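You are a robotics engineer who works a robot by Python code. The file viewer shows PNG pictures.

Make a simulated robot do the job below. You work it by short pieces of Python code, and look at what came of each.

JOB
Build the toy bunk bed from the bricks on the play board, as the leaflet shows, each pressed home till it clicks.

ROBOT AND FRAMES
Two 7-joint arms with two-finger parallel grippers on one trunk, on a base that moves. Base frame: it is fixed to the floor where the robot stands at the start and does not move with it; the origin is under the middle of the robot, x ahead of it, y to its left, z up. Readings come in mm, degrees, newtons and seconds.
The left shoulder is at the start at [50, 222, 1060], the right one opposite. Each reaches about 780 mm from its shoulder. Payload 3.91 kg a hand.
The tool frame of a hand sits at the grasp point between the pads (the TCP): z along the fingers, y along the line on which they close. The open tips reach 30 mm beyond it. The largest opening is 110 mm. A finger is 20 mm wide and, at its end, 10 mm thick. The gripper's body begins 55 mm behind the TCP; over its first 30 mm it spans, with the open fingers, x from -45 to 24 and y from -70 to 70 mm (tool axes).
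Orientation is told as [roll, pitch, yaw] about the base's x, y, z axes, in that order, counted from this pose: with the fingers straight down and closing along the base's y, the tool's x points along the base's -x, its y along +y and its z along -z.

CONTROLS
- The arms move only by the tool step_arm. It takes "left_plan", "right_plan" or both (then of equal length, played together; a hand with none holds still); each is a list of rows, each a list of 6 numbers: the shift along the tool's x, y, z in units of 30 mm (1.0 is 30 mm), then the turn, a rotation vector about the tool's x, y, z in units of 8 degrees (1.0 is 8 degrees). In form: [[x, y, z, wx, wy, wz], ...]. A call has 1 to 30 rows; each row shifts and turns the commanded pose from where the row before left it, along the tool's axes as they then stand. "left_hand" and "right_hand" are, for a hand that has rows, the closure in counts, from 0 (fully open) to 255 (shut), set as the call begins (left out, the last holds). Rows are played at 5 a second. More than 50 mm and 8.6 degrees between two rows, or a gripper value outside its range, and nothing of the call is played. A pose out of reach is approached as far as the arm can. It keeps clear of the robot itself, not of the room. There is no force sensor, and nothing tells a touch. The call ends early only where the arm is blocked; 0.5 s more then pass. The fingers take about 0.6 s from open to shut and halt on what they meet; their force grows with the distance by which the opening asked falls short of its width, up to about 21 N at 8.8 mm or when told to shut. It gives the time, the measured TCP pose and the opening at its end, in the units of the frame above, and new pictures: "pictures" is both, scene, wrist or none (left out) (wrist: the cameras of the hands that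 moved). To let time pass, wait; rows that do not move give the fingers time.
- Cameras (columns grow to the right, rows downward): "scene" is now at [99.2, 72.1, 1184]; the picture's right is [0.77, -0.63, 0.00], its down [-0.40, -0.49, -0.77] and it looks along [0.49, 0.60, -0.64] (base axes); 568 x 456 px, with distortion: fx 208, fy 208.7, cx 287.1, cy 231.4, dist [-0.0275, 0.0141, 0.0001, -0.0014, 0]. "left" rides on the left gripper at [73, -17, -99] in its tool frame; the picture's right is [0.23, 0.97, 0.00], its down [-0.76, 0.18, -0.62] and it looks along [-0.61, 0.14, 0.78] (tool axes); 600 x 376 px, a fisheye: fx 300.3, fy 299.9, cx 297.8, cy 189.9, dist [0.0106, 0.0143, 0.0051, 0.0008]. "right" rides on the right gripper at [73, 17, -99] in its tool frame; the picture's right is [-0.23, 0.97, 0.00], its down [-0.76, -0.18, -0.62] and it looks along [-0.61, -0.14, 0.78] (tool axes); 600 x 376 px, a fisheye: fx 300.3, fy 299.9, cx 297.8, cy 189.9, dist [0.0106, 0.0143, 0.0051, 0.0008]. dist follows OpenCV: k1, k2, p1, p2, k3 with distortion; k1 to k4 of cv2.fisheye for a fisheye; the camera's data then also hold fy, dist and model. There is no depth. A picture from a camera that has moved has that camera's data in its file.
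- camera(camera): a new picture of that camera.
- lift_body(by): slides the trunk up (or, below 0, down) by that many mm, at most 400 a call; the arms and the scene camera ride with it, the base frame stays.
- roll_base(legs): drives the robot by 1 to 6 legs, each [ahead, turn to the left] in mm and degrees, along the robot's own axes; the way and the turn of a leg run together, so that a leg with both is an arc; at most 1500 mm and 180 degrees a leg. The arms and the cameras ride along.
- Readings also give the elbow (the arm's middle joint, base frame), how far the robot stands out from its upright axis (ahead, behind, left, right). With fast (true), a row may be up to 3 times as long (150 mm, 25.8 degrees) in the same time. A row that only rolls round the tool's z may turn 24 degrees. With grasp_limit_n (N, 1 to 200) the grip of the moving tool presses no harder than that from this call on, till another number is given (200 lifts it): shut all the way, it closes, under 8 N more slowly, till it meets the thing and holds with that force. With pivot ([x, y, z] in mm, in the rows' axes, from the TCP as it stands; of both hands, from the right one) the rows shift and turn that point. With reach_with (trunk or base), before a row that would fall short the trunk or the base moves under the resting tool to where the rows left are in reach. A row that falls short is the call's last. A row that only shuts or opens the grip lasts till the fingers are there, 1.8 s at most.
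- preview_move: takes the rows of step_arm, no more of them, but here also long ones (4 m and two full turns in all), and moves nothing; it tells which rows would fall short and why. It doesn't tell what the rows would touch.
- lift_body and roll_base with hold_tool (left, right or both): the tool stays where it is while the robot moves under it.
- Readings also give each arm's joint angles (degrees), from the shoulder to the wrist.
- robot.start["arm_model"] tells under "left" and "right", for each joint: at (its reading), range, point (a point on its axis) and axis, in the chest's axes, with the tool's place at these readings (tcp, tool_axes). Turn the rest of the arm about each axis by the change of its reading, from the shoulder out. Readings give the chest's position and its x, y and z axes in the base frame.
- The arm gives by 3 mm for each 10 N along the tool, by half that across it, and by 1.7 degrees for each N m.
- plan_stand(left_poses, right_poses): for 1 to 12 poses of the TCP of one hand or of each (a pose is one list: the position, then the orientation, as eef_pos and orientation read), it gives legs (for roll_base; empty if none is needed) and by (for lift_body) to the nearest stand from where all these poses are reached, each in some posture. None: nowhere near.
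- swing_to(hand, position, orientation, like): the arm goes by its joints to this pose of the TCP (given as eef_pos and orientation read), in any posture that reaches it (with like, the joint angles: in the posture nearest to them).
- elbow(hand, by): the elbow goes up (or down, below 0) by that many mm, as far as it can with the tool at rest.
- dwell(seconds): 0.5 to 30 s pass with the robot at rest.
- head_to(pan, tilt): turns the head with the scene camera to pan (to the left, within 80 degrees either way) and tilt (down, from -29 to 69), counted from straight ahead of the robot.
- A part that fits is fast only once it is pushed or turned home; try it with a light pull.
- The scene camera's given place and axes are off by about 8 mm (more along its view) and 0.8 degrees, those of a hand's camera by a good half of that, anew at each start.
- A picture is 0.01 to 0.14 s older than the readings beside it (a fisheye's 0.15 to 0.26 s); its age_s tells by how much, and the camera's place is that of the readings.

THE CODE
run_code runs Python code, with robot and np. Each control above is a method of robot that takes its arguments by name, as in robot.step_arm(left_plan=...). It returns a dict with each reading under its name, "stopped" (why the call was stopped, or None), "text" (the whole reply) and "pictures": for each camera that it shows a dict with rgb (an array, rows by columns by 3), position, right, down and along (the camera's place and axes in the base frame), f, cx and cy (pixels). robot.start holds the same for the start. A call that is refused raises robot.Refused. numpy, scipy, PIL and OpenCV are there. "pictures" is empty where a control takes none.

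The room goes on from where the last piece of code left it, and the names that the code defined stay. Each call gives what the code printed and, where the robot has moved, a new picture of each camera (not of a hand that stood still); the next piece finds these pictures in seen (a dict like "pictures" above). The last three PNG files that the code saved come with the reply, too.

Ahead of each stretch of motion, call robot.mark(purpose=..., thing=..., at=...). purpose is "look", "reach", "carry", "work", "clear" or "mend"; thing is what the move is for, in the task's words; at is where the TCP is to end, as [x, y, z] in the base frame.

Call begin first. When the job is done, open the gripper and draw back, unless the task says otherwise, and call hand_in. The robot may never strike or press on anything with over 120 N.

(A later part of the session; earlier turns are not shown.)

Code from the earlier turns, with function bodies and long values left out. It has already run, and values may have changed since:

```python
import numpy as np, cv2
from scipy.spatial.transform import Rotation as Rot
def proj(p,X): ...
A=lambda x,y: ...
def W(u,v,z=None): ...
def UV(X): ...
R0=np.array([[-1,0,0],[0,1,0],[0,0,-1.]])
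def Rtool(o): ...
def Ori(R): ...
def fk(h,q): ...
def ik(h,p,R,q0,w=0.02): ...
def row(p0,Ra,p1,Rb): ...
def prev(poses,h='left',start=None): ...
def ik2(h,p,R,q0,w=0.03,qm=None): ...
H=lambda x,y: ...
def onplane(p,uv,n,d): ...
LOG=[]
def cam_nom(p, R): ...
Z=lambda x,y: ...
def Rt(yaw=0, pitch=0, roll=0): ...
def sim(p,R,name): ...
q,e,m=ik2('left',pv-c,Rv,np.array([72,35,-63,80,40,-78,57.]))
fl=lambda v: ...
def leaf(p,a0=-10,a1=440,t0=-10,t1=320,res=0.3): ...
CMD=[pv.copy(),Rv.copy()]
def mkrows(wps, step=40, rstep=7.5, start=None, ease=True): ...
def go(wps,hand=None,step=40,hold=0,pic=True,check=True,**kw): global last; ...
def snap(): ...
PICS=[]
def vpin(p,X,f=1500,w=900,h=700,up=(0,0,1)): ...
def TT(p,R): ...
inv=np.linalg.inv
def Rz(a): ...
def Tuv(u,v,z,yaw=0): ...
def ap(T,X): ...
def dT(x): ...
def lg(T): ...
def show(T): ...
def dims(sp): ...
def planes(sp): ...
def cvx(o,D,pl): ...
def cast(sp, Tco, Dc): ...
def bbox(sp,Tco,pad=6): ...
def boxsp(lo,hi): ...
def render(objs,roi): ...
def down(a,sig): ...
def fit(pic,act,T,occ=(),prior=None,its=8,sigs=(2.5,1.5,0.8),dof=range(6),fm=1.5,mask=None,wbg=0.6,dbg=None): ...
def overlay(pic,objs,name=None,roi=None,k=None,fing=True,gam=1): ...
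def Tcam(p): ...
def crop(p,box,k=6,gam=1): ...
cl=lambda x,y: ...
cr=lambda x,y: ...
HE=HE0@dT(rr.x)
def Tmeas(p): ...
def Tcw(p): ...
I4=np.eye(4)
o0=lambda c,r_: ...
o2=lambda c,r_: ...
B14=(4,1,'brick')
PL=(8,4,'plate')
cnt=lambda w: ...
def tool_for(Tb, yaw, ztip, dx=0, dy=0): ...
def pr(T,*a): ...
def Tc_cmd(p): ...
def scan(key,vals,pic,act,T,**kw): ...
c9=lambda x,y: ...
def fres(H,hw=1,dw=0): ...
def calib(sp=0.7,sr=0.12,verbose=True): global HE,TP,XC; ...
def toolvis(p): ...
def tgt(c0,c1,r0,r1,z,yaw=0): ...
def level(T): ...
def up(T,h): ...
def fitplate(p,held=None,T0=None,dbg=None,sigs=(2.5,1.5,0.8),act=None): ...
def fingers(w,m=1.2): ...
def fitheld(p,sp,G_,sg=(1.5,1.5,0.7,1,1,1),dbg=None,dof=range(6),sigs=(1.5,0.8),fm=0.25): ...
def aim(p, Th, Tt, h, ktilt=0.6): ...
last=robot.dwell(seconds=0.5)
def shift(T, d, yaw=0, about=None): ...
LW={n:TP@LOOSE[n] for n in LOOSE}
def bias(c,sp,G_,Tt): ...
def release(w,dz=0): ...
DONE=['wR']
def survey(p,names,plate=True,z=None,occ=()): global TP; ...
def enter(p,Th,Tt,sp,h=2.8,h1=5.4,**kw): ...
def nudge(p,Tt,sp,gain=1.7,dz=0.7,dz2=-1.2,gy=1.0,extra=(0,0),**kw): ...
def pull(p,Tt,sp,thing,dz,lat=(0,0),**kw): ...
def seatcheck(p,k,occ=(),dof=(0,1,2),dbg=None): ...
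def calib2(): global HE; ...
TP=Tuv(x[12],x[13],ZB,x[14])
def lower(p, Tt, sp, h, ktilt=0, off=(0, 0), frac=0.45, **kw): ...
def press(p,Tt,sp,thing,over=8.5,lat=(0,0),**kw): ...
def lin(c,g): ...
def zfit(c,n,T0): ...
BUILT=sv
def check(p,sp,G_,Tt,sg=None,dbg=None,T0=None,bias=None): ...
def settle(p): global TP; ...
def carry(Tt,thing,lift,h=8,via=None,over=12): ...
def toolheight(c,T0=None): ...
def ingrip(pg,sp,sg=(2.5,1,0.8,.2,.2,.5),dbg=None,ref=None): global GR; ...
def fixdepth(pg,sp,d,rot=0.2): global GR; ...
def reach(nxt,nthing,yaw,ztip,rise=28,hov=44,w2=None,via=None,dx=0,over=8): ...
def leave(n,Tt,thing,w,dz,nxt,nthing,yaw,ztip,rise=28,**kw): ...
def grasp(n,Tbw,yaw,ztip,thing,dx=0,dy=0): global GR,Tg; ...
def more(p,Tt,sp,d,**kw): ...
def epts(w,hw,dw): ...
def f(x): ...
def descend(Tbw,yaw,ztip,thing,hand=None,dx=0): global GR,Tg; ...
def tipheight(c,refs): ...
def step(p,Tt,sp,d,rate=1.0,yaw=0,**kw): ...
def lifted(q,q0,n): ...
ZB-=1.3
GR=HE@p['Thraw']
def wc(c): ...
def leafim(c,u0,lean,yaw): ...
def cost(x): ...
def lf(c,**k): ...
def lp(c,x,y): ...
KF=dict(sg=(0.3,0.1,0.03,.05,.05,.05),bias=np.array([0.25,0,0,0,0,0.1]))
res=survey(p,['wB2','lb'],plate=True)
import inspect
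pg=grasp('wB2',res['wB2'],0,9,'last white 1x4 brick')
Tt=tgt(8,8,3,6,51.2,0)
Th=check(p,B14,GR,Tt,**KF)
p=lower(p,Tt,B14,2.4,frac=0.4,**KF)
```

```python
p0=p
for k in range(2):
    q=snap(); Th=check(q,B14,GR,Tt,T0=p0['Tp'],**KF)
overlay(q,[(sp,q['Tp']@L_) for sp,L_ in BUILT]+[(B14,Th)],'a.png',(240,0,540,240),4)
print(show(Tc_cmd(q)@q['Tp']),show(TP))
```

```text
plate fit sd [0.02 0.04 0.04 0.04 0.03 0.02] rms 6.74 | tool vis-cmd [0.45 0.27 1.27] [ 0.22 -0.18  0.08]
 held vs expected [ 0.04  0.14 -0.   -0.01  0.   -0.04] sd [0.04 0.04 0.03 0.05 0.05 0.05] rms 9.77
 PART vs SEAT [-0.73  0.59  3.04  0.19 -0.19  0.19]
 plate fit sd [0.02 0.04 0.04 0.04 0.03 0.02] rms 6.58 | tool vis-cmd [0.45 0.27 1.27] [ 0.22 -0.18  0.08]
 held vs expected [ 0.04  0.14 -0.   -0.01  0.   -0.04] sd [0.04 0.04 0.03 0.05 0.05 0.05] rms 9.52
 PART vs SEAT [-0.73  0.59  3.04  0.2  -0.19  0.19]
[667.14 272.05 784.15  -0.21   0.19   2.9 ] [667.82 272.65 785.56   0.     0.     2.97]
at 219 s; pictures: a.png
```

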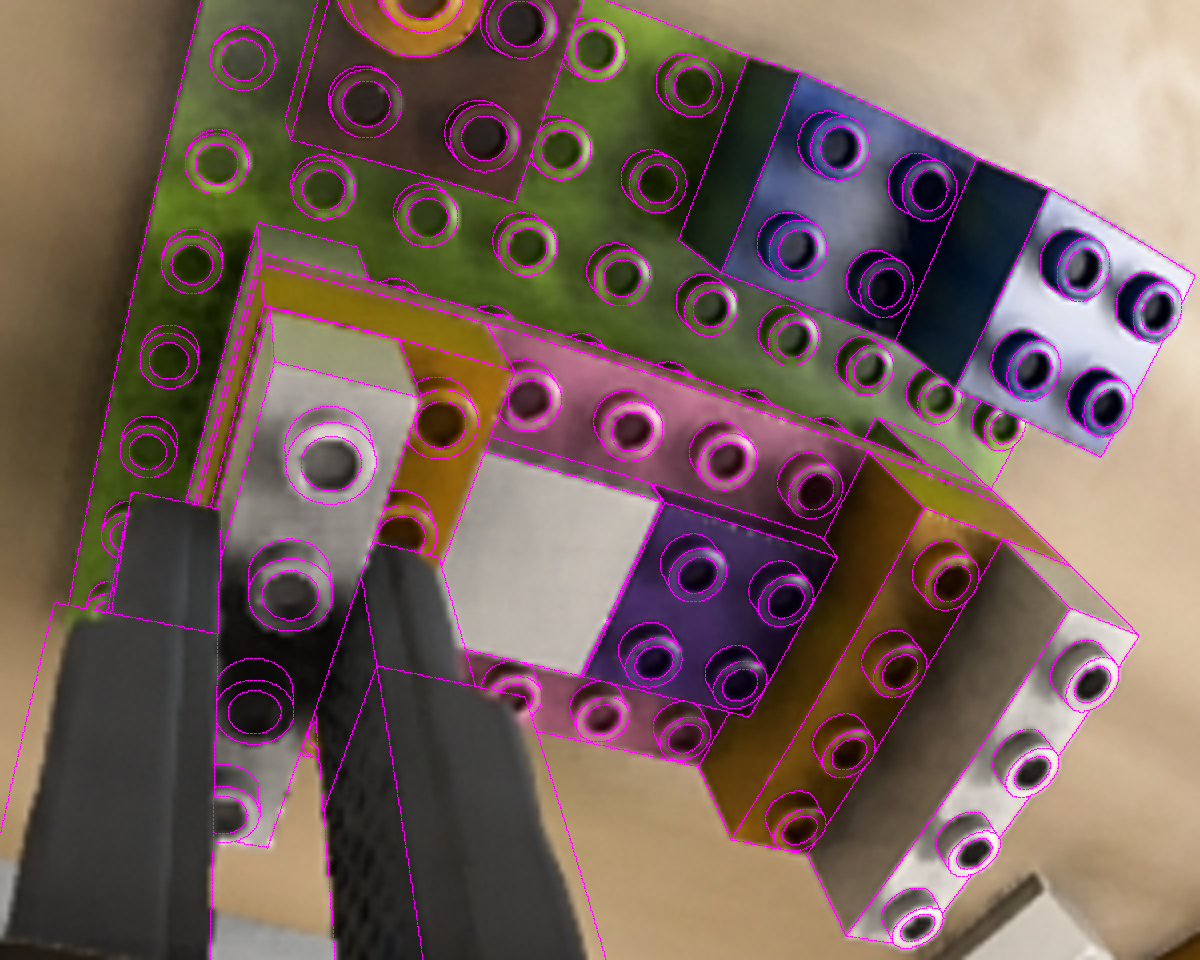

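```python
p=q
p=step(p,Tt,B14,[0.8,-0.6,0.0],1.0,**KF)
```

```text
t 219.4 stop None cmd [686.15 217.04 878.59] err [ 1.17 -0.64  2.71] rot [ 0.03  0.07 -0.27] w 14.7 q [64.2, 64.4, -68.9, 102.6, 79.2, -90.0, 64.9] chest 1131.9
 plate fit sd [0.02 0.04 0.04 0.04 0.03 0.02] rms 6.33 | tool vis-cmd [0.78 0.32 0.58] [ 0.26  0.03 -0.26]
 held vs expected [ 0.05  0.12 -0.   -0.01 -0.   -0.03] sd [0.04 0.04 0.03 0.05 0.05 0.05] rms 8.73
 PART vs SEAT [ 0.26  0.04  2.35  0.25  0.02 -0.15]
at 219 s; pictures: scene
```

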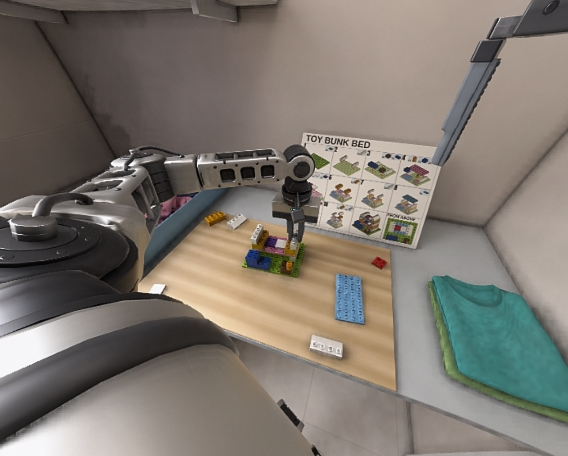

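```python
p=press(p,Tt,B14,'last white 1x4 brick',8.8,**KF)
pp=p
```

```text
t 220.9 stop None cmd [686.15 217.04 867.44] err [ 0.73 -0.65  9.46] rot [ 0.14 -0.22 -0.17] w 14.7 q [63.6, 64.2, -69.0, 102.3, 78.7, -89.4, 64.9] chest 1134.0
 plate fit sd [0.02 0.04 0.04 0.04 0.03 0.02] rms 6.08 | tool vis-cmd [0.57 0.25 8.17] [ 0.23 -0.27 -0.23]
 held vs expected [ 0.08  0.11 -0.   -0.01  0.   -0.03] sd [0.04 0.03 0.03 0.05 0.05 0.05] rms 8.15
 PART vs SEAT [ 0.29 -0.06 -1.2   0.2  -0.27 -0.12]
 force about 25 N
at 221 s; pictures: scene, left
```

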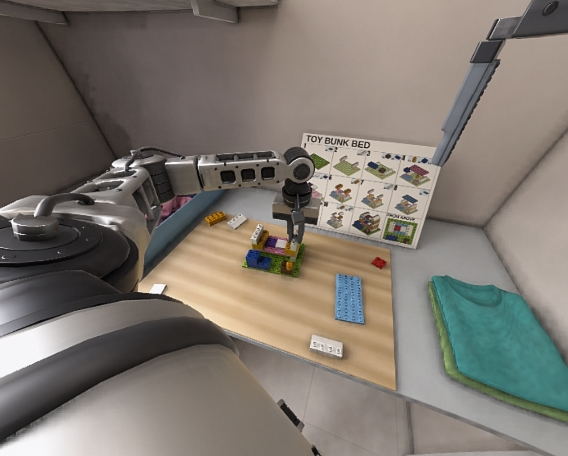

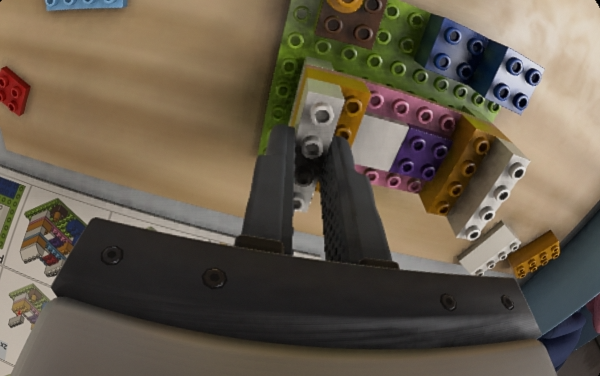

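```python
p,Th=pull(p,Tt,B14,'last white 1x4 brick',p['defl']+1.7,**KF)
print(show(LW['lb']))
```

```text
t 222.2 stop None cmd [686.15 217.04 876.73] err [ 1.48 -0.24  3.77] rot [ 0.04 -0.13 -0.17] w 14.7 q [63.7, 64.4, -68.7, 102.6, 78.9, -89.6, 65.0] chest 1131.6
 plate fit sd [0.02 0.04 0.04 0.04 0.03 0.02] rms 6.38 | tool vis-cmd [ 0.57  0.17 -1.13] [ 0.38 -0.25 -0.25]
 held vs expected [ 0.08  0.1  -0.   -0.01  0.   -0.03] sd [0.04 0.03 0.03 0.05 0.05 0.05] rms 8.62
 PART vs SEAT [ 0.28 -0.05 -1.21  0.35 -0.27 -0.14]
 plate lifted [-1.25 -0.79  0.85 -0.37  0.27  0.25]
[587.75  51.65 785.56  -0.    -0.     5.65]
at 222 s; pictures: scene
```

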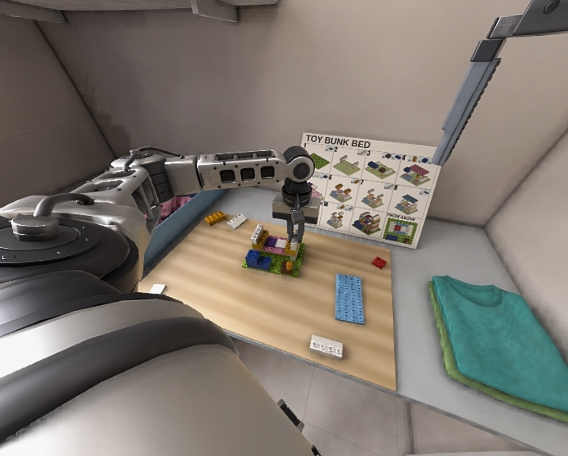

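```python
p=leave('wB2',Tt,'last white 1x4 brick',32,-1.3,'lb','light blue 4x8 plate',0,1.2,rise=28,hov=24,over=14,w2=76)
res=survey(p,['lb'],plate=False)
```

```text
t 222.7 stop None cmd [686.15 217.04 875.43] err [ 1.22 -1.    2.77] rot [ 0.04 -0.13 -0.17] w 14.7 q [63.6, 64.3, -68.8, 102.5, 78.7, -89.6, 65.0] chest 1131.7
t 223.3 stop None cmd [686.15 217.04 875.43] err [ 1.22 -1.    2.77] rot [ 0.14 -0.22 -0.17] w 31.4 q [63.6, 64.3, -68.8, 102.5, 78.7, -89.6, 65.0] chest 1131.7
t 225.8 stop stopped in row 9 (left hand): the arm was blocked; the commanded pose is now the measured one cmd [587.75  51.65 839.56] err [11.79  9.85 48.04] rot [ 6.11 -2.04 -0.51] w 78.7 q [70.2, 36.6, -76.0, 106.2, 73.5, -102.4, 97.4] chest 1131.7
  lb [589.52  51.37 784.37  11.73] [0.09 0.07 0.19 0.08] 15.64 was [587.75  51.65   5.65]
 board z 784.37 -> lb [590.21  51.21 784.37  -0.    -0.    12.29]
at 226 s; pictures: scene, left, a.png
```

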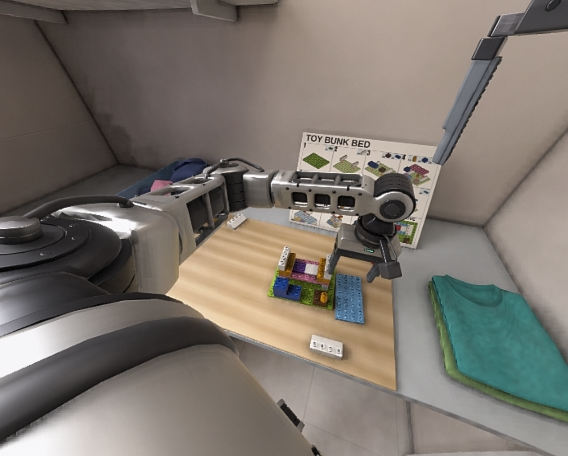

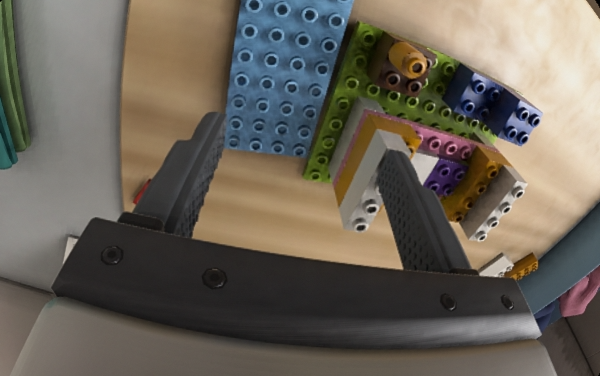

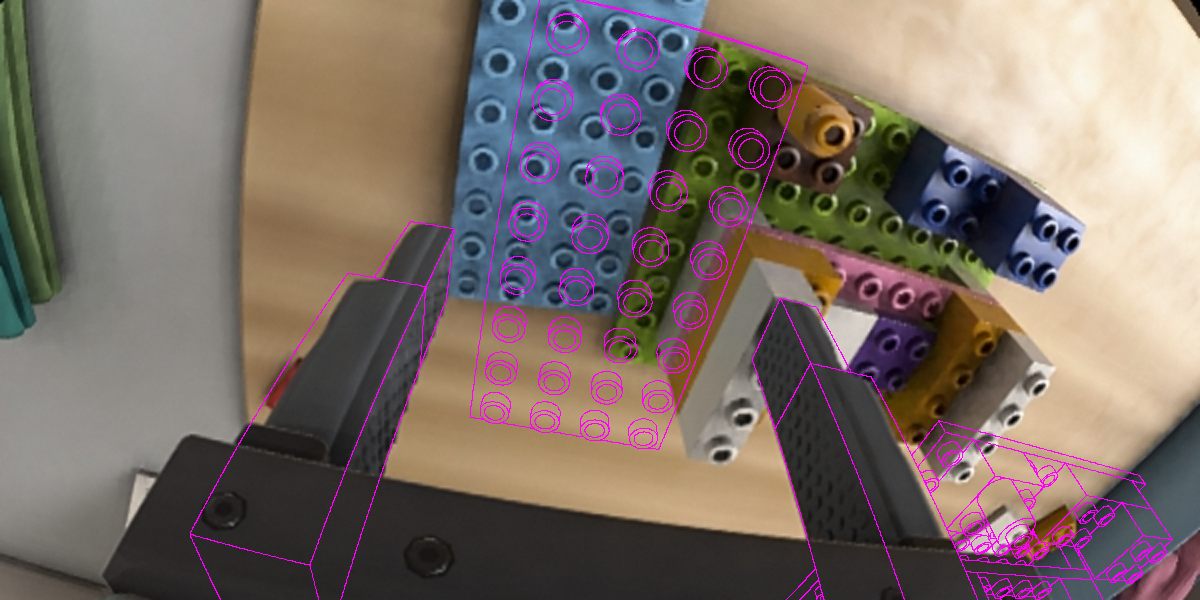

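```python
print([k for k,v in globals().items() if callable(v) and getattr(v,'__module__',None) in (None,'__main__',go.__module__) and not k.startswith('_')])
for i,(sp,L_) in enumerate(BUILT): print(i,sp,L_[:3,3].round(1),np.degrees(np.arctan2(L_[1,0],L_[0,0])).round())
print(DONE)
for e in LOG[-40:]:
    r=e['r'];d=np.array(r['left_eef_pos'])-e['cmd'][0]; dr=np.degrees(Rot.from_matrix(Rtool(r['left_orientation'])@e['cmd'][1].T).as_rotvec())
    print(r['t'],UV(e['cmd'][0]),UV(d),UV(dr))
print(HE.round(4))
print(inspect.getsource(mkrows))
```

```text
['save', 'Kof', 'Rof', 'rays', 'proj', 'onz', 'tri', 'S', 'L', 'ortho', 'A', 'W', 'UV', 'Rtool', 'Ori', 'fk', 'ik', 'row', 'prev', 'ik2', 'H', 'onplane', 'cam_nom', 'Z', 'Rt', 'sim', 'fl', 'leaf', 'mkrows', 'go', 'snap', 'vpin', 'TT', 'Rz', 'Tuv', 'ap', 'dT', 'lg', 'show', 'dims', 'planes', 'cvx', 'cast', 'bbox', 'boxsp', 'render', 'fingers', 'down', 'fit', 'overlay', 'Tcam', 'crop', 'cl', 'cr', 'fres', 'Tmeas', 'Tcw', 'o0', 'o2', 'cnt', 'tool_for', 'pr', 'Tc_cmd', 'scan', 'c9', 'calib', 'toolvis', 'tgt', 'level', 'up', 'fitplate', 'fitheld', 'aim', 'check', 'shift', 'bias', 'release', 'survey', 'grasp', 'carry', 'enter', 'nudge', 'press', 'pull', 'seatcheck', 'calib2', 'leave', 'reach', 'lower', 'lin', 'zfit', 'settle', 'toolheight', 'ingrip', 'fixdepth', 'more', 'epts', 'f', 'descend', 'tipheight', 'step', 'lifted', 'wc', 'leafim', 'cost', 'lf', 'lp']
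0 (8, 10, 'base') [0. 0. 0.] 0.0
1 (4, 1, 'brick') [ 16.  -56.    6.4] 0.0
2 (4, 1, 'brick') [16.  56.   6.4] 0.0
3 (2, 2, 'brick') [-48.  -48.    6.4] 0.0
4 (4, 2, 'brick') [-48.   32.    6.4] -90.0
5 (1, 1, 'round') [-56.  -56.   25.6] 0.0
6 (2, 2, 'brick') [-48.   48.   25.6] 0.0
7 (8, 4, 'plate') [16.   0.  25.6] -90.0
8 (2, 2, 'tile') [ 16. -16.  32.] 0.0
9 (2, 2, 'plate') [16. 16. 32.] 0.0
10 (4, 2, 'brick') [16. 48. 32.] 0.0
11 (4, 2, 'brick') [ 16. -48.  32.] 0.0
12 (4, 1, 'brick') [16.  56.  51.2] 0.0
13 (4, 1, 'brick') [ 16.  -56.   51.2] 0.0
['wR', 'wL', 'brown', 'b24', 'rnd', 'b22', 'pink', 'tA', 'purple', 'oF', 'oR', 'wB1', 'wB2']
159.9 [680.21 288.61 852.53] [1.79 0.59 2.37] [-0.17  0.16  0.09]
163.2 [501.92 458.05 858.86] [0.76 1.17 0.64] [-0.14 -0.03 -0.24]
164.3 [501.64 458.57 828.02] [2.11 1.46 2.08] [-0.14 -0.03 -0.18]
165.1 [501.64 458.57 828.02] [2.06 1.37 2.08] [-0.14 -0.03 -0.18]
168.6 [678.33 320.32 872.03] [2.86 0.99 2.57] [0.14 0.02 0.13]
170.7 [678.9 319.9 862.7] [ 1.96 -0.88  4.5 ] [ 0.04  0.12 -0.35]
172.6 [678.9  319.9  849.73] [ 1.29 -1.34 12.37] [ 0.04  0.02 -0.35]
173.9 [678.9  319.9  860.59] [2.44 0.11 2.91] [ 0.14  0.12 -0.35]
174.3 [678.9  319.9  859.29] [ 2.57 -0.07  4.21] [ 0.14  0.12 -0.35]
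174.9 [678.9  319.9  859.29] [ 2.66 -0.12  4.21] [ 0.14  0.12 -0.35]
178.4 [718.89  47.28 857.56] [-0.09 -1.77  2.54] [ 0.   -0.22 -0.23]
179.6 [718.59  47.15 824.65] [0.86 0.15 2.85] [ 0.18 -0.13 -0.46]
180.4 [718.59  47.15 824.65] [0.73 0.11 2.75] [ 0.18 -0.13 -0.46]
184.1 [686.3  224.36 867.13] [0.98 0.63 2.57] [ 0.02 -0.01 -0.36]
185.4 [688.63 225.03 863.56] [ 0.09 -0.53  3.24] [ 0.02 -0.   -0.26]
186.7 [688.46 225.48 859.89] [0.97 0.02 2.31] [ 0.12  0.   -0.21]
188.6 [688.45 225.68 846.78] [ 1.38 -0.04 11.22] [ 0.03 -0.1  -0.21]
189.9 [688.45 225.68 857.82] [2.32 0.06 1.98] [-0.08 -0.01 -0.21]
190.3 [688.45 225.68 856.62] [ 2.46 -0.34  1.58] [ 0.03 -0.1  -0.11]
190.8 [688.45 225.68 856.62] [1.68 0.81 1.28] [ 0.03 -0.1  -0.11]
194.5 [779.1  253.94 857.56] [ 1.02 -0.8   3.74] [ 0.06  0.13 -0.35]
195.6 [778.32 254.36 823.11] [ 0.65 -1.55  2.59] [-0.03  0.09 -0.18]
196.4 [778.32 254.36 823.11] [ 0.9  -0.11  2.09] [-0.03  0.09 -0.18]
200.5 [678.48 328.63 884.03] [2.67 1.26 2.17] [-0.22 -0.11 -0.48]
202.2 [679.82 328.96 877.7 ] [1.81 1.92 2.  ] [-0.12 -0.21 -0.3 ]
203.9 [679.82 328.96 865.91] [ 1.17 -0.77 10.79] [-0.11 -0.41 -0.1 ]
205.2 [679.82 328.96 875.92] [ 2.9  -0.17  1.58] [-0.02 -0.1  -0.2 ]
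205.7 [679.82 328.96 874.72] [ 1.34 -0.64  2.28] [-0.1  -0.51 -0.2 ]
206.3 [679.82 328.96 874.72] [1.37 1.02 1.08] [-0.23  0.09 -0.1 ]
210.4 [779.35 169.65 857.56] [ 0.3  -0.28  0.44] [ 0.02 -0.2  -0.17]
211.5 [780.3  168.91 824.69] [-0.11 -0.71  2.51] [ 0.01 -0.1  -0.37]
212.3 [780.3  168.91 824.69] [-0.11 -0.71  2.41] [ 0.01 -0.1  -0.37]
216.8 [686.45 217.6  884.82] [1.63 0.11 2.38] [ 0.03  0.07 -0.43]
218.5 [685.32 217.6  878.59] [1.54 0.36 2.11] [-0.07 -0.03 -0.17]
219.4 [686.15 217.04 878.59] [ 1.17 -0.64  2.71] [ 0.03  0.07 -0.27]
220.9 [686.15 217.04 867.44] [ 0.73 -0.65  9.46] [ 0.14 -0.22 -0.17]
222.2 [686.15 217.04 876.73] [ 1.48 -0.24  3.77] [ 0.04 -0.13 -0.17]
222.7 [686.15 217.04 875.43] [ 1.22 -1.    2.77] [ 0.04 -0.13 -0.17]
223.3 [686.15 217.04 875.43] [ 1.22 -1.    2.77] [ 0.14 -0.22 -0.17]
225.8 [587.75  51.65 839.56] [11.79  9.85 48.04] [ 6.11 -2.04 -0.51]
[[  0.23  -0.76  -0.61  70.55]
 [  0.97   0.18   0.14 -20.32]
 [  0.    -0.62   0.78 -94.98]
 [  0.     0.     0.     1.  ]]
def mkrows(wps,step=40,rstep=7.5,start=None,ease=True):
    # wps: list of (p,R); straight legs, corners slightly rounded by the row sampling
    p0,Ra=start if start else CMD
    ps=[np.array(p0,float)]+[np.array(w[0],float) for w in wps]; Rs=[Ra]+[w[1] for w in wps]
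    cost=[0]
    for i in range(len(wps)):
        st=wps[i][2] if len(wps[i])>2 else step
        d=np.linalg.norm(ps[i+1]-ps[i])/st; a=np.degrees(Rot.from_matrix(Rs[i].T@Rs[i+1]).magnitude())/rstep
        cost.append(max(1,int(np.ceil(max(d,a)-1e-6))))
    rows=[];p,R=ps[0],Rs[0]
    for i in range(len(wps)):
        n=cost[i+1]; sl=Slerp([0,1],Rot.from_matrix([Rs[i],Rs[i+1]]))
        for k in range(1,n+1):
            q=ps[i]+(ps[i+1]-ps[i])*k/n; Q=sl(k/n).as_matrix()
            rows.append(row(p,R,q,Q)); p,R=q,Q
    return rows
at 226 s; pictures: none, as the robot has not moved
```

```python
from scipy.optimize import least_squares
TP_home=TP.copy()
LBprev=Tuv(587.75,51.65,ZB,5.65) if False else None
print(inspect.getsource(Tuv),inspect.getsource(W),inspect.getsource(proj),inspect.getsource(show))
m=np.array(last['left_eef_pos']);Rm=Rtool(last['left_orientation'])
CMD[0]=m-W(1.3,0,2.3);CMD[1]=Rz(0.25)@Rm
p=snap()
print(UV(CMD[0]))
print([k for k in p.keys()])
```

```text
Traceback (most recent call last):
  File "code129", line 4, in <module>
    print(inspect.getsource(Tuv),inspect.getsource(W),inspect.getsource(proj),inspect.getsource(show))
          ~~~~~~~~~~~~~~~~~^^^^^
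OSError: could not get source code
at 226 s; pictures: none, as the robot has not moved
```

```python
print(W(1,0,0),UV(W(1,2,3)))
m=np.array(last['left_eef_pos']);Rm=Rtool(last['left_orientation'])
CMD[0]=m-np.array(W(1.3,0,2.3));CMD[1]=Rz(0.25)@Rm
p=snap()
print(UV(CMD[0]))
print([k for k in p.keys()])
print(show(TP_home))
```

```text
[0.9  0.44 0.  ] [1. 2. 3.]
[598.24  61.5  885.3 ]
['position', 'right', 'down', 'along', 'f', 'cx', 'cy', 'fy', 'dist', 'model', 'age_s', 'rgb', 'cmd', 'meas', 'w', 'q']
[667.82 272.65 785.56   0.     0.     2.97]
at 226 s; pictures: none, as the robot has not moved
```

```python
def camv(p):
    Tc=Tc_cmd(p);q=dict(p);q['position']=Tc[:3,3];q['right']=Tc[:3,0];q['down']=Tc[:3,1];q['along']=Tc[:3,2];return q
cv_=camv(p)
pts=np.array([[-56,-56,49.2],[-8,56,74.8],[8,56,74.8],[24,56,74.8],[40,56,74.8],[24,-56,74.8],[40,-56,74.8]])
px=np.array([[414,68],[518,192],[506,207],[494,222],[481,236],[370,208],[361,226]])
def rs(x): return (np.array(proj(cv_,ap(Tuv(x[0],x[1],ZB,x[2]),pts)))[:,:2]-px).ravel()
o=least_squares(rs,[590,160,0]);print(o.x,o.fun.round(1))
TPn=Tuv(o.x[0],o.x[1],ZB,o.x[2])
Ti=inv(Tc_cmd(p))
T,i=fit(p,BUILT,Ti@TPn,sigs=(4,2.5,1.5,0.8),its=7,prior=(Ti@TPn,[5,5,4,1,1,3]));p['Tp']=T
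print(show(Tc_cmd(p)@T),i['sd'],i['rms'])
L0=Tuv(587.75,51.65,ZB,5.65)
occ=[(sp,T@L_) for sp,L_ in BUILT]
T2,i=fit(p,[(PL,I4)],Ti@L0,sigs=(4,2.5,1.5,0.8),dof=(0,1,2,5),prior=(Ti@L0,[5,5,3,1,1,4]),occ=occ)
print(show(Tc_cmd(p)@T2),i['sd'],i['rms'])
overlay(p,occ+[(PL,T2)],'a.png',(180,0,560,260),3)
print('tool in plate',lg(inv(T)@inv(HE)@inv(TT([0,0,0],R0))))
for s in(1,-1): print('tip',ap(inv(T)@inv(HE),np.array([[0,s*39.3,30.],[0,s*49.3,30]])).round(1))
```

```text
[598.49 167.19   4.15] [-0.5 -3.3  2.   1.1  1.1  1.9  0.6  1.6  1.5  1.2 -0.1  1.4 -1.6  1.4]
[599.76 169.03 784.4   -0.4    0.17   3.35] [0.03 0.05 0.05 0.03 0.03 0.02] 5.79
[587.4   51.1  784.42   0.     0.     5.9 ] [0.03 0.02 0.09 0.   0.   0.02] 7.88
tool in plate [  -8.1  -107.95  100.12    6.34   -2.67    2.03]
tip [[ -8.3 -65.6  74.6]
 [ -8.6 -55.6  75.7]]
tip [[  -5.3 -143.7   66. ]
 [  -4.9 -153.6   64.9]]
at 226 s; pictures: a.png
```

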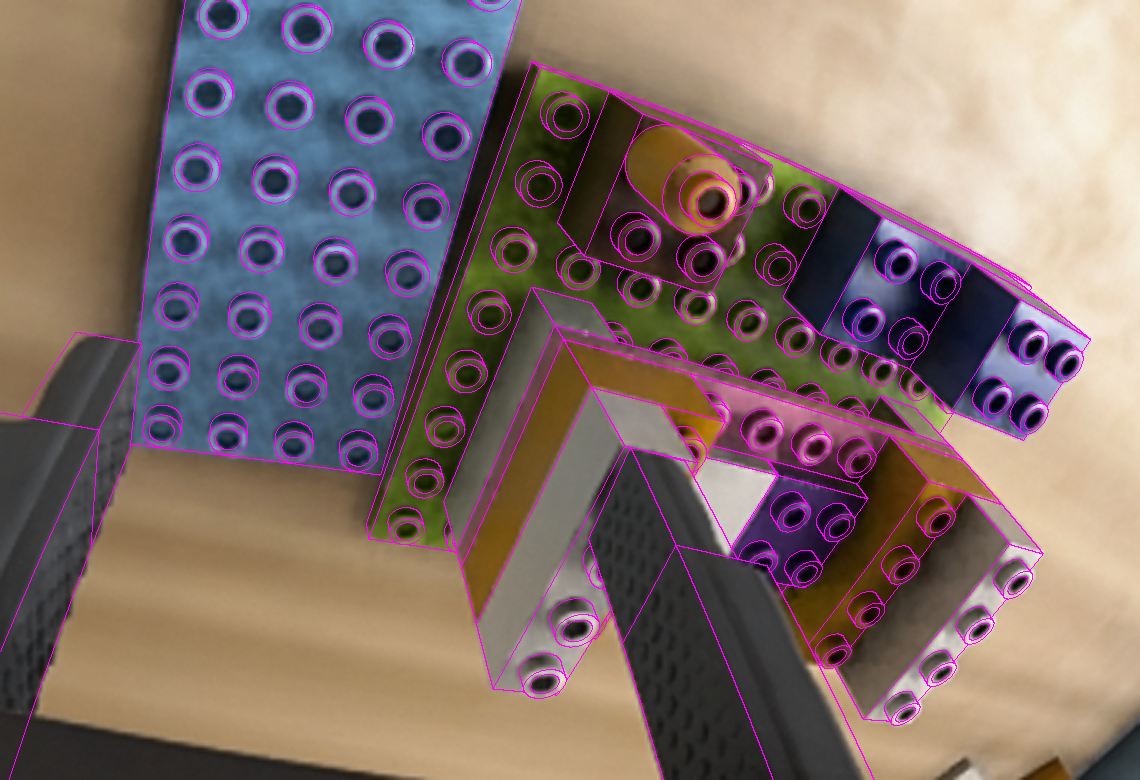

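```python
TP=level(Tc_cmd(p)@p['Tp']);TP[2,3]=ZB
LW['lb']=Tc_cmd(p)@T2;LW['lb']=level(LW['lb']);LW['lb'][2,3]=ZB
Tw=tgt(8,8,3,6,51.2,0)
Tgw=tool_for(TP@Tw,0,9)
robot.mark(purpose='mend',thing='grip the dragged build by its top white brick',at=fl(Tgw[:3,3]))
go([pr(up(TT(*CMD),14),7)],pic=False)
p=go([pr(up(Tgw,34),18),pr(up(Tgw,25),5)],hand=cnt(32),hold=3)
fitplate(p)
print('tool in wB2',lg(inv(p['Tp']@Tw)@inv(HE)@inv(TT([0,0,0],R0))))
overlay(p,[(sp,p['Tp']@L_) for sp,L_ in BUILT],'a.png',(180,0,560,260),3)
```

```text
t 226.6 stop None cmd [598.24  61.5  899.3 ] err [ 1.12 -0.14  1.1 ] rot [-0.71  0.14 -0.08] w 78.6 q [71.1, 36.9, -74.7, 106.9, 74.9, -103.2, 97.5] chest 1131.9
t 228.5 stop None cmd [619.01 114.06 900.76] err [1.52 0.07 2.14] rot [-0.62  0.27 -0.35] w 31.4 q [67.8, 50.3, -69.9, 111.3, 78.2, -96.7, 86.4] chest 1131.9
 plate fit sd [0.03 0.04 0.05 0.03 0.03 0.02] rms 6.07 | tool vis-cmd [0.9  0.48 0.67] [-1.41  0.76  0.23]
tool in wB2 [ 0.92  0.42 64.67 -1.36  0.84  0.23]
at 229 s; pictures: scene, left, a.png
```

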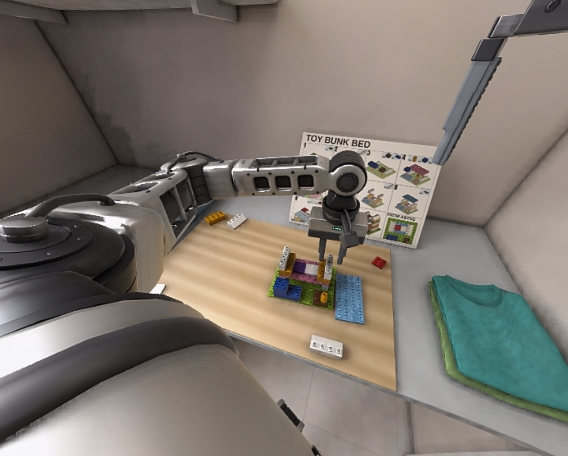

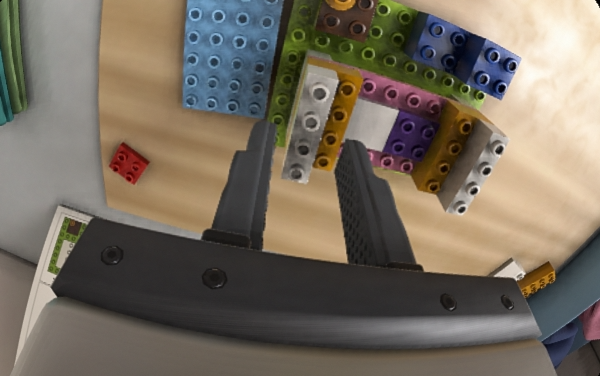

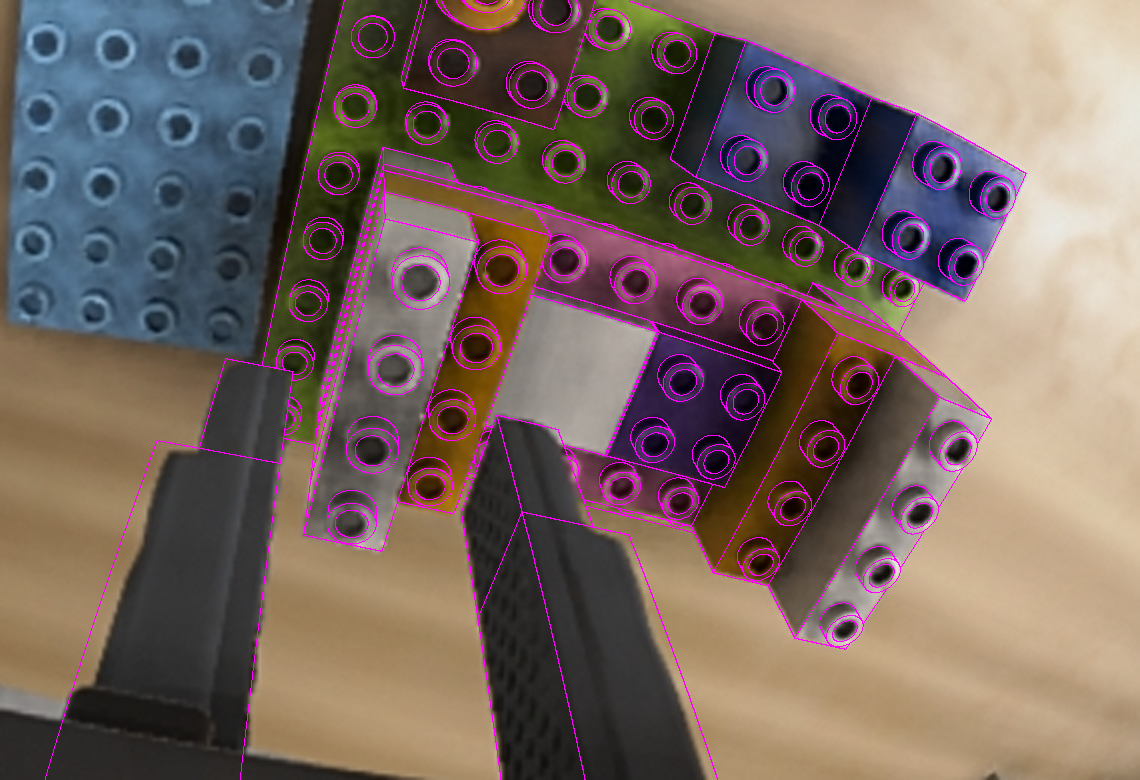

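```python
for k in range(2):
    q=snap();fitplate(q,T0=p['Tp'])
    Ti=inv(Tc_cmd(q));occ=[(sp,q['Tp']@L_) for sp,L_ in BUILT]
    T2,i=fit(q,[(PL,I4)],Ti@LW['lb'],sigs=(4,2.5,1.5,0.8),prior=(Ti@LW['lb'],[5,5,3,3,3,4]),occ=occ)
    print('lb',show(Tc_cmd(q)@T2),i['sd'],i['rms'])
    print('plate',show(Tc_cmd(q)@q['Tp']))
r=robot.camera(camera='left');print(r['text'][:400])
print(show(LW['lb']),show(TP))
```

```text
plate fit sd [0.03 0.04 0.05 0.03 0.03 0.02] rms 6.05 | tool vis-cmd [0.9  0.49 0.66] [-1.41  0.76  0.24]
lb [587.83  53.09 782.82  -0.03  -0.61   5.65] [0.07 0.07 0.27 0.24 0.18 0.05] 6.54
plate [600.63 171.45 786.02   1.36  -0.84   3.11]
 plate fit sd [0.03 0.04 0.05 0.03 0.03 0.02] rms 7.54 | tool vis-cmd [0.91 0.47 0.66] [-1.4   0.77  0.24]
lb [587.84  53.09 782.79  -0.06  -0.61   5.65] [0.07 0.07 0.27 0.24 0.18 0.05] 7.94
plate [600.63 171.45 786.02   1.35  -0.84   3.11]
taken
[587.4   51.1  785.56   0.     0.     5.9 ] [599.76 169.03 785.56   0.     0.     3.35]
at 229 s; pictures: none, as the robot has not moved
```

```python
pb=[x for x in PICS if abs(x['w']-78.7)<0.05][-1]
for nm,x in (('blocked',pb),('now',q)):
    if 'Tp' not in x: continue
    Tc=Tc_cmd(x);Ti=inv(Tc);print(nm,show(Tc@x['Tp']))
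    allocc=[(sp,x['Tp']@L_) for sp,L_ in BUILT]
    T2,i=fit(x,[(PL,I4)],Ti@LW['lb'],sigs=(4,2.5,1.5,0.8),prior=(Ti@LW['lb'],[5,5,3,3,3,4]),occ=allocc)
    print(' lb',show(Tc@T2),i['sd'],i['rms'])
    for gn,g in (('base',[0]),('low',[0,1,2,3,4,5,6]),('upper',[7,8,9,10,11,12,13]),('pink',[7,8,9]),('left',[10,12]),('right',[11,13])):
        T,i=fit(x,[BUILT[k] for k in g],x['Tp'],occ=[allocc[k] for k in range(len(BUILT)) if k not in g],sigs=(1.5,0.8),prior=(x['Tp'],[3,3,3,2,2,2]))
        print(' ',gn,show(Tc@T),i['sd'],i['rms'])
overlay(q,[(sp,q['Tp']@L_) for sp,L_ in BUILT],'a.png',(260,0,540,230),4)
from PIL import Image
Image.fromarray(q['rgb'][0:230,260:540]).resize((1120,920),Image.BICUBIC).save('b.png')
```

```text
blocked [599.76 169.03 784.4   -0.4    0.17   3.35]
 lb [587.31  50.93 784.57  -0.83   0.19   5.84] [0.04 0.03 0.1  0.12 0.09 0.03] 7.79
  base [598.59 164.58 786.     0.14   1.42   3.99] [0.11 0.16 0.21 0.18 0.23 0.07] 8.75
  low [599.61 168.68 784.37  -0.66   0.53   3.31] [0.04 0.08 0.08 0.04 0.05 0.02] 6.59
  upper [599.94 169.24 784.46  -0.13  -0.22   3.51] [0.06 0.09 0.07 0.04 0.05 0.04] 4.52
  pink [600.24 168.44 785.1   -0.7   -1.16   3.29] [0.37 0.6  0.5  0.31 0.42 0.16] 6.05
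  left [599.94 168.11 785.41  -1.35  -0.29   3.33] [0.17 0.65 0.47 0.39 0.12 0.2 ] 5.59
  right [600.43 170.05 785.03   0.58  -0.41   3.28] [0.25 0.17 0.18 0.14 0.13 0.08] 2.84
now [600.63 171.45 786.02   1.35  -0.84   3.11]
 lb [587.84  53.09 782.79  -0.06  -0.61   5.65] [0.07 0.07 0.27 0.24 0.18 0.05] 7.94
  base [600.48 171.22 784.95   0.35  -0.26   3.04] [0.07 0.06 0.21 0.12 0.33 0.05] 7.29
  low [600.37 170.97 785.85   0.11  -0.18   3.01] [0.04 0.06 0.1  0.08 0.09 0.04] 7.51
  upper [600.63 171.28 786.17   1.35  -0.96   3.22] [0.05 0.06 0.07 0.05 0.04 0.02] 6.95
  pink [600.62 170.51 786.36  -0.09  -1.05   2.93] [0.19 0.25 0.31 0.25 0.18 0.07] 5.27
  left [600.89 171.42 785.76   0.52  -1.02   2.98] [0.12 0.38 0.33 0.26 0.15 0.15] 6.83
  right [600.41 171.13 786.92   1.4   -1.02   3.19] [0.19 0.13 0.2  0.11 0.11 0.06] 8.0
at 229 s; pictures: a.png, b.png
```

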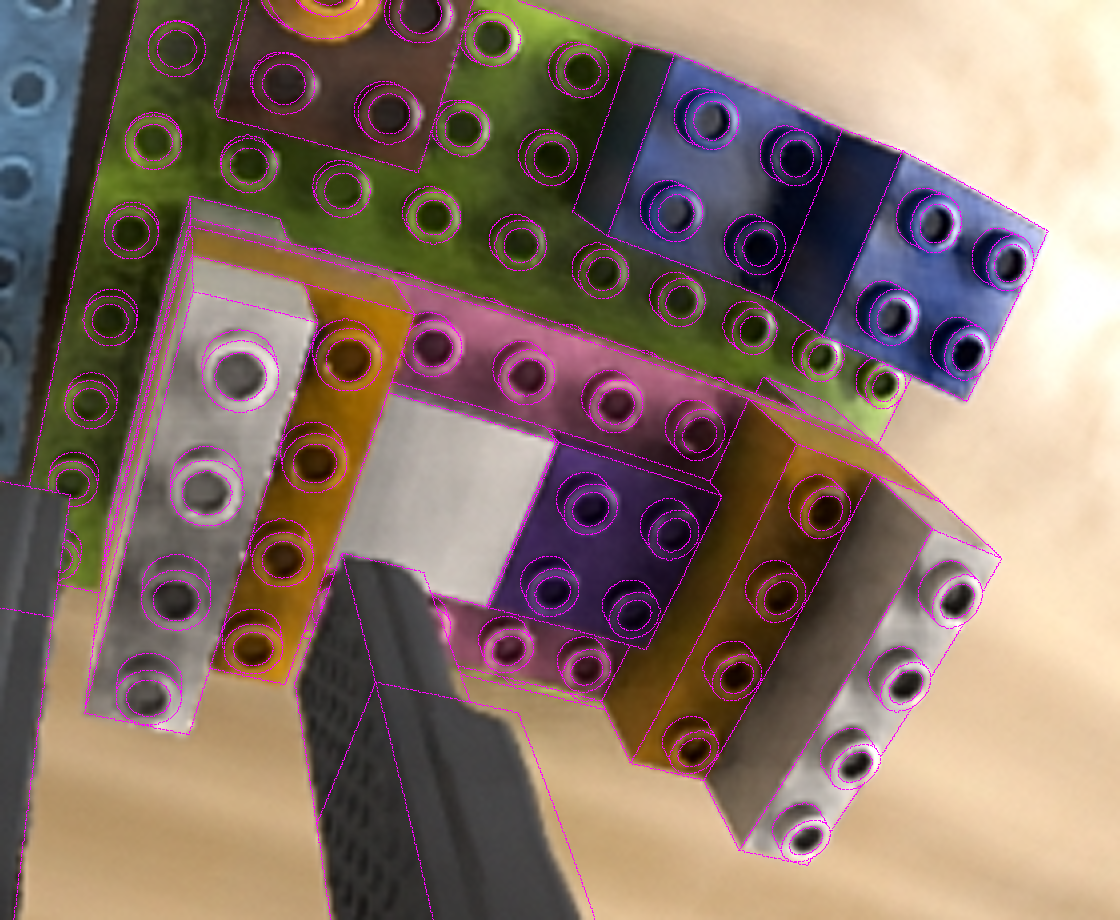

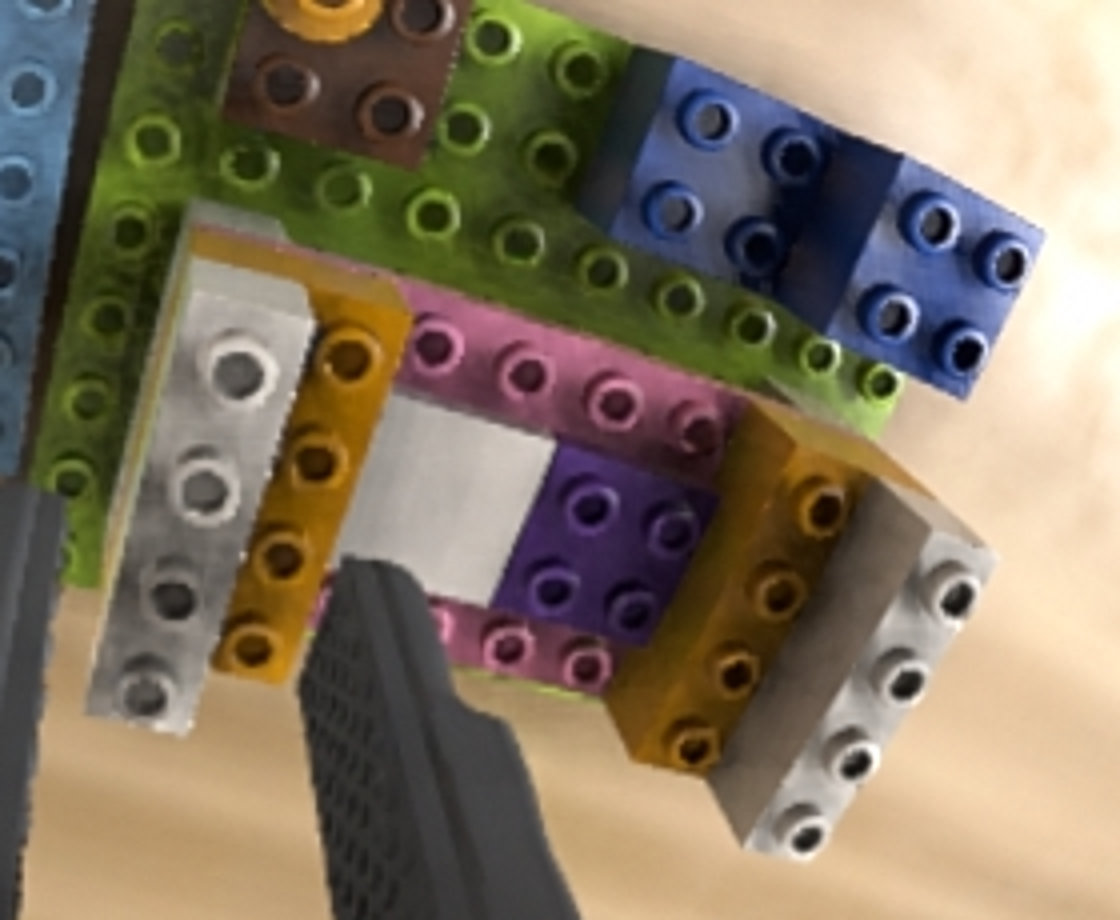

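```python
idx=[k for k,x in enumerate(PICS) if 'Tp' in x]
print([(k,UV(PICS[k]['cmd'][0]).round().tolist(),PICS[k]['w']) for k in idx[-22:]])
def rel(x,ref,groups,nb=None,held=None,dof=range(6)):
    B=BUILT[:nb];allocc=[(sp,x['Tp']@L_) for sp,L_ in B];ex=[held] if held else []
    Tr,i=fit(x,[B[k] for k in ref],x['Tp'],occ=[allocc[k] for k in range(len(B)) if k not in ref]+ex,sigs=(1.5,0.8),prior=(x['Tp'],[3,3,3,2,2,2]))
    print(' ref',show(Tc_cmd(x)@Tr),i['sd'])
    for g in groups:
        C=B[g[0]][1].copy();C[:3,:3]=np.eye(3)
        T,i=fit(x,[(B[k][0],inv(C)@B[k][1]) for k in g],Tr@C,occ=[allocc[k] for k in range(len(B)) if k not in g]+ex,sigs=(1.5,0.8),dof=dof,prior=(Tr@C,[3,3,3,2,2,2]))
        print('  ',g,lg(inv(Tr@C)@T),i['sd'],i['rms'])
low=[0,1,2,3,4,5,6]
for k in idx[-10:-4]:
    x=PICS[k]
    if 'Thraw' not in x: continue
    print(k);rel(x,low,[[7,8,9],[10],[11],[12]],13,(B14,x['Thraw']),dof=(0,1,2))
for x in (pb,q):
    print('after');rel(x,low,[[7,8,9],[10],[11],[12],[13]],14,dof=(0,1,2))
```

```text
[(86, [686.0, 224.0, 867.0], 30.4), (87, [689.0, 225.0, 864.0], 30.4), (88, [688.0, 225.0, 860.0], 30.4), (89, [688.0, 226.0, 847.0], 30.4), (90, [688.0, 226.0, 858.0], 30.4), (91, [779.0, 254.0, 858.0], 31.7), (93, [678.0, 329.0, 884.0], 14.7), (94, [680.0, 329.0, 878.0], 14.6), (95, [680.0, 329.0, 866.0], 14.6), (96, [680.0, 329.0, 876.0], 14.6), (97, [779.0, 170.0, 858.0], 31.7), (99, [686.0, 218.0, 885.0], 14.7), (100, [685.0, 218.0, 879.0], 14.7), (101, [685.0, 218.0, 879.0], 14.7), (102, [685.0, 218.0, 879.0], 14.7), (103, [686.0, 217.0, 879.0], 14.7), (104, [686.0, 217.0, 867.0], 14.7), (105, [686.0, 217.0, 877.0], 14.7), (107, [598.0, 62.0, 885.0], 78.7), (108, [619.0, 114.0, 901.0], 31.4), (109, [619.0, 114.0, 901.0], 31.4), (110, [619.0, 114.0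, 901.0], 31.4)]
100
 ref [667.05 272.05 784.1   -0.42   0.34   2.94] [0.03 0.05 0.08 0.06 0.06 0.03]
   [7, 8, 9] [-0.2  -0.46  0.46 -0.    0.    0.  ] [0.05 0.07 0.14 0.   0.   0.  ] 5.57
   [10] [ 0.08 -0.15  0.07 -0.    0.    0.  ] [0.1  0.16 0.2  0.   0.   0.  ] 5.81
   [11] [-2.09 -1.95  5.2  -0.    0.    0.  ] [0.11 0.08 0.31 0.   0.   0.  ] 4.51
   [12] [ 0.06 -0.01  0.09 -0.    0.    0.  ] [0.07 0.14 0.12 0.   0.   0.  ] 7.1
101
 ref [667.05 272.05 784.11  -0.42   0.33   2.94] [0.03 0.05 0.08 0.06 0.06 0.03]
   [7, 8, 9] [-0.19 -0.45  0.44 -0.    0.    0.  ] [0.05 0.07 0.14 0.   0.   0.  ] 5.75
   [10] [ 0.08 -0.16  0.06 -0.    0.    0.  ] [0.1  0.16 0.2  0.   0.   0.  ] 6.07
   [11] [-2.07 -1.95  5.22 -0.    0.    0.  ] [0.11 0.08 0.31 0.   0.   0.  ] 4.67
   [12] [ 0.08  0.02  0.05 -0.    0.    0.  ] [0.07 0.14 0.12 0.   0.   0.  ] 7.28
102
 ref [667.05 272.05 784.1   -0.42   0.34   2.93] [0.03 0.05 0.08 0.06 0.06 0.03]
   [7, 8, 9] [-0.2  -0.47  0.47 -0.   -0.    0.  ] [0.05 0.07 0.14 0.   0.   0.  ] 5.65
   [10] [ 0.07 -0.17  0.09 -0.   -0.    0.  ] [0.1  0.16 0.19 0.   0.   0.  ] 5.89
   [11] [-2.09 -1.96  5.21 -0.   -0.    0.  ] [0.11 0.08 0.31 0.   0.   0.  ] 4.49
   [12] [ 0.06 -0.    0.08 -0.   -0.    0.  ] [0.07 0.14 0.12 0.   0.   0.  ] 7.18
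103
 ref [666.76 271.81 784.74  -0.54   0.11   3.26] [0.03 0.05 0.08 0.07 0.07 0.03]
   [7, 8, 9] [-0.16 -0.51  0.37  0.   -0.    0.  ] [0.05 0.07 0.13 0.   0.   0.  ] 5.47
   [10] [ 0.3   0.18 -0.34  0.   -0.    0.  ] [0.11 0.18 0.21 0.   0.   0.  ] 5.59
   [11] [-2.21 -1.97  4.85  0.   -0.    0.  ] [0.11 0.07 0.29 0.   0.   0.  ] 4.77
   [12] [-0.02 -0.15  0.15  0.   -0.    0.  ] [0.07 0.14 0.12 0.   0.   0.  ] 7.09
104
 ref [666.48 271.94 777.21  -0.58   0.48   3.25] [0.03 0.05 0.08 0.07 0.06 0.03]
   [7, 8, 9] [-0.34 -0.71  0.84  0.   -0.    0.  ] [0.05 0.07 0.13 0.   0.   0.  ] 5.24
   [10] [ 0.19 -0.04 -0.07  0.   -0.    0.  ] [0.1  0.16 0.19 0.   0.   0.  ] 5.2
   [11] [-2.   -1.99  4.58  0.   -0.    0.  ] [0.11 0.07 0.28 0.   0.   0.  ] 4.78
   [12] [-0.11 -0.44  0.47  0.   -0.    0.  ] [0.08 0.15 0.12 0.   0.   0.  ] 6.93
105
 ref [666.49 271.8  786.29  -0.65   0.48   3.26] [0.03 0.05 0.07 0.06 0.06 0.03]
   [7, 8, 9] [-0.3  -0.67  0.83 -0.    0.   -0.  ] [0.05 0.06 0.12 0.   0.   0.  ] 5.46
   [10] [ 0.22  0.05 -0.09 -0.    0.   -0.  ] [0.1  0.16 0.19 0.   0.   0.  ] 5.48
   [11] [-2.16 -2.1   5.31 -0.    0.   -0.  ] [0.11 0.07 0.28 0.   0.   0.  ] 5.09
   [12] [-0.1 -0.3  0.4 -0.   0.  -0. ] [0.07 0.14 0.12 0.   0.   0.  ] 7.13
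after
 ref [599.61 168.68 784.37  -0.66   0.53   3.31] [0.04 0.08 0.08 0.04 0.05 0.02]
   [7, 8, 9] [-0.63 -0.62  0.93  0.    0.   -0.  ] [0.2  0.35 0.39 0.   0.   0.  ] 6.41
   [10] [-0.33  0.03  0.04  0.    0.   -0.  ] [0.32 0.82 0.64 0.   0.   0.  ] 5.0
   [11] [-3.49 -1.86  2.41  0.    0.   -0.  ] [0.17 0.18 0.31 0.   0.   0.  ] 3.86
   [12] [-0.69  0.12  0.75  0.    0.   -0.  ] [0.16 0.39 0.22 0.   0.   0.  ] 6.51
   [13] [-0.2  -0.07 -0.21  0.    0.   -0.  ] [0.13 0.1  0.14 0.   0.   0.  ] 3.13
after
 ref [600.37 170.97 785.85   0.11  -0.18   3.01] [0.04 0.06 0.1  0.08 0.09 0.04]
   [7, 8, 9] [-0.58 -0.67  1.32  0.   -0.   -0.  ] [0.06 0.08 0.19 0.   0.   0.  ] 5.46
   [10] [ 0.02  0.15  0.39  0.   -0.   -0.  ] [0.15 0.22 0.29 0.   0.   0.  ] 6.21
   [11] [-1.37 -1.24  2.18  0.   -0.   -0.  ] [0.11 0.06 0.25 0.   0.   0.  ] 6.48
   [12] [-0.53 -0.2   0.65  0.   -0.   -0.  ] [0.1  0.19 0.2  0.   0.   0.  ] 8.63
   [13] [-0.93 -1.56  0.05  0.   -0.   -0.  ] [0.09 0.04 0.22 0.   0.   0.  ] 8.71
at 229 s; pictures: none, as the robot has not moved
```

```python
rel(q,low+[7,8,9,10,12],[[11],[13],[11,13]],14)
rel(pb,low+[7,8,9,10,12],[[11],[13],[11,13]],14)
allocc=[(sp,q['Tp']@L_) for sp,L_ in BUILT];g=low+[7,8,9,10,12]
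Tr,i=fit(q,[BUILT[k] for k in g],q['Tp'],occ=[allocc[k] for k in (11,13)],sigs=(1.5,0.8),prior=(q['Tp'],[3,3,3,2,2,2]))
overlay(q,[(sp,Tr@L_) for sp,L_ in BUILT],'a.png',(270,35,385,195),6)
ims=[Image.fromarray(x['rgb'][35:195,270:385]).resize((690,960),Image.BICUBIC) for x in (q,PICS[99])]
Image.fromarray(np.hstack([np.array(i) for i in ims])).save('b.png')
```

```text
ref [600.59 171.05 786.06   0.31  -0.77   2.94] [0.03 0.05 0.05 0.06 0.04 0.03]
   [11] [-1.78 -1.45  2.71 -0.76  1.88  0.69] [0.19 0.11 0.28 0.35 0.25 0.11] 5.99
   [13] [-0.22 -2.48 -0.1  -3.3  -0.07  0.31] [0.21 0.13 0.29 0.34 0.26 0.1 ] 8.72
   [11, 13] [-0.09 -0.44  0.02  1.09 -0.23  0.26] [0.12 0.08 0.18 0.11 0.11 0.06] 8.01
 ref [599.74 168.86 784.55  -0.59   0.15   3.36] [0.04 0.07 0.07 0.04 0.04 0.02]
   [11] [-3.59 -1.64 -0.74 -0.33  5.9   0.2 ] [0.29 0.28 0.47 0.73 0.41 0.27] 4.25
   [13] [ 0.38  0.16 -0.69  1.11 -0.68 -0.12] [0.41 0.38 0.41 0.4  0.25 0.22] 2.85
   [11, 13] [ 0.39  0.48 -0.34  1.17 -0.57 -0.09] [0.14 0.11 0.12 0.14 0.13 0.08] 2.84
at 229 s; pictures: a.png, b.png
```

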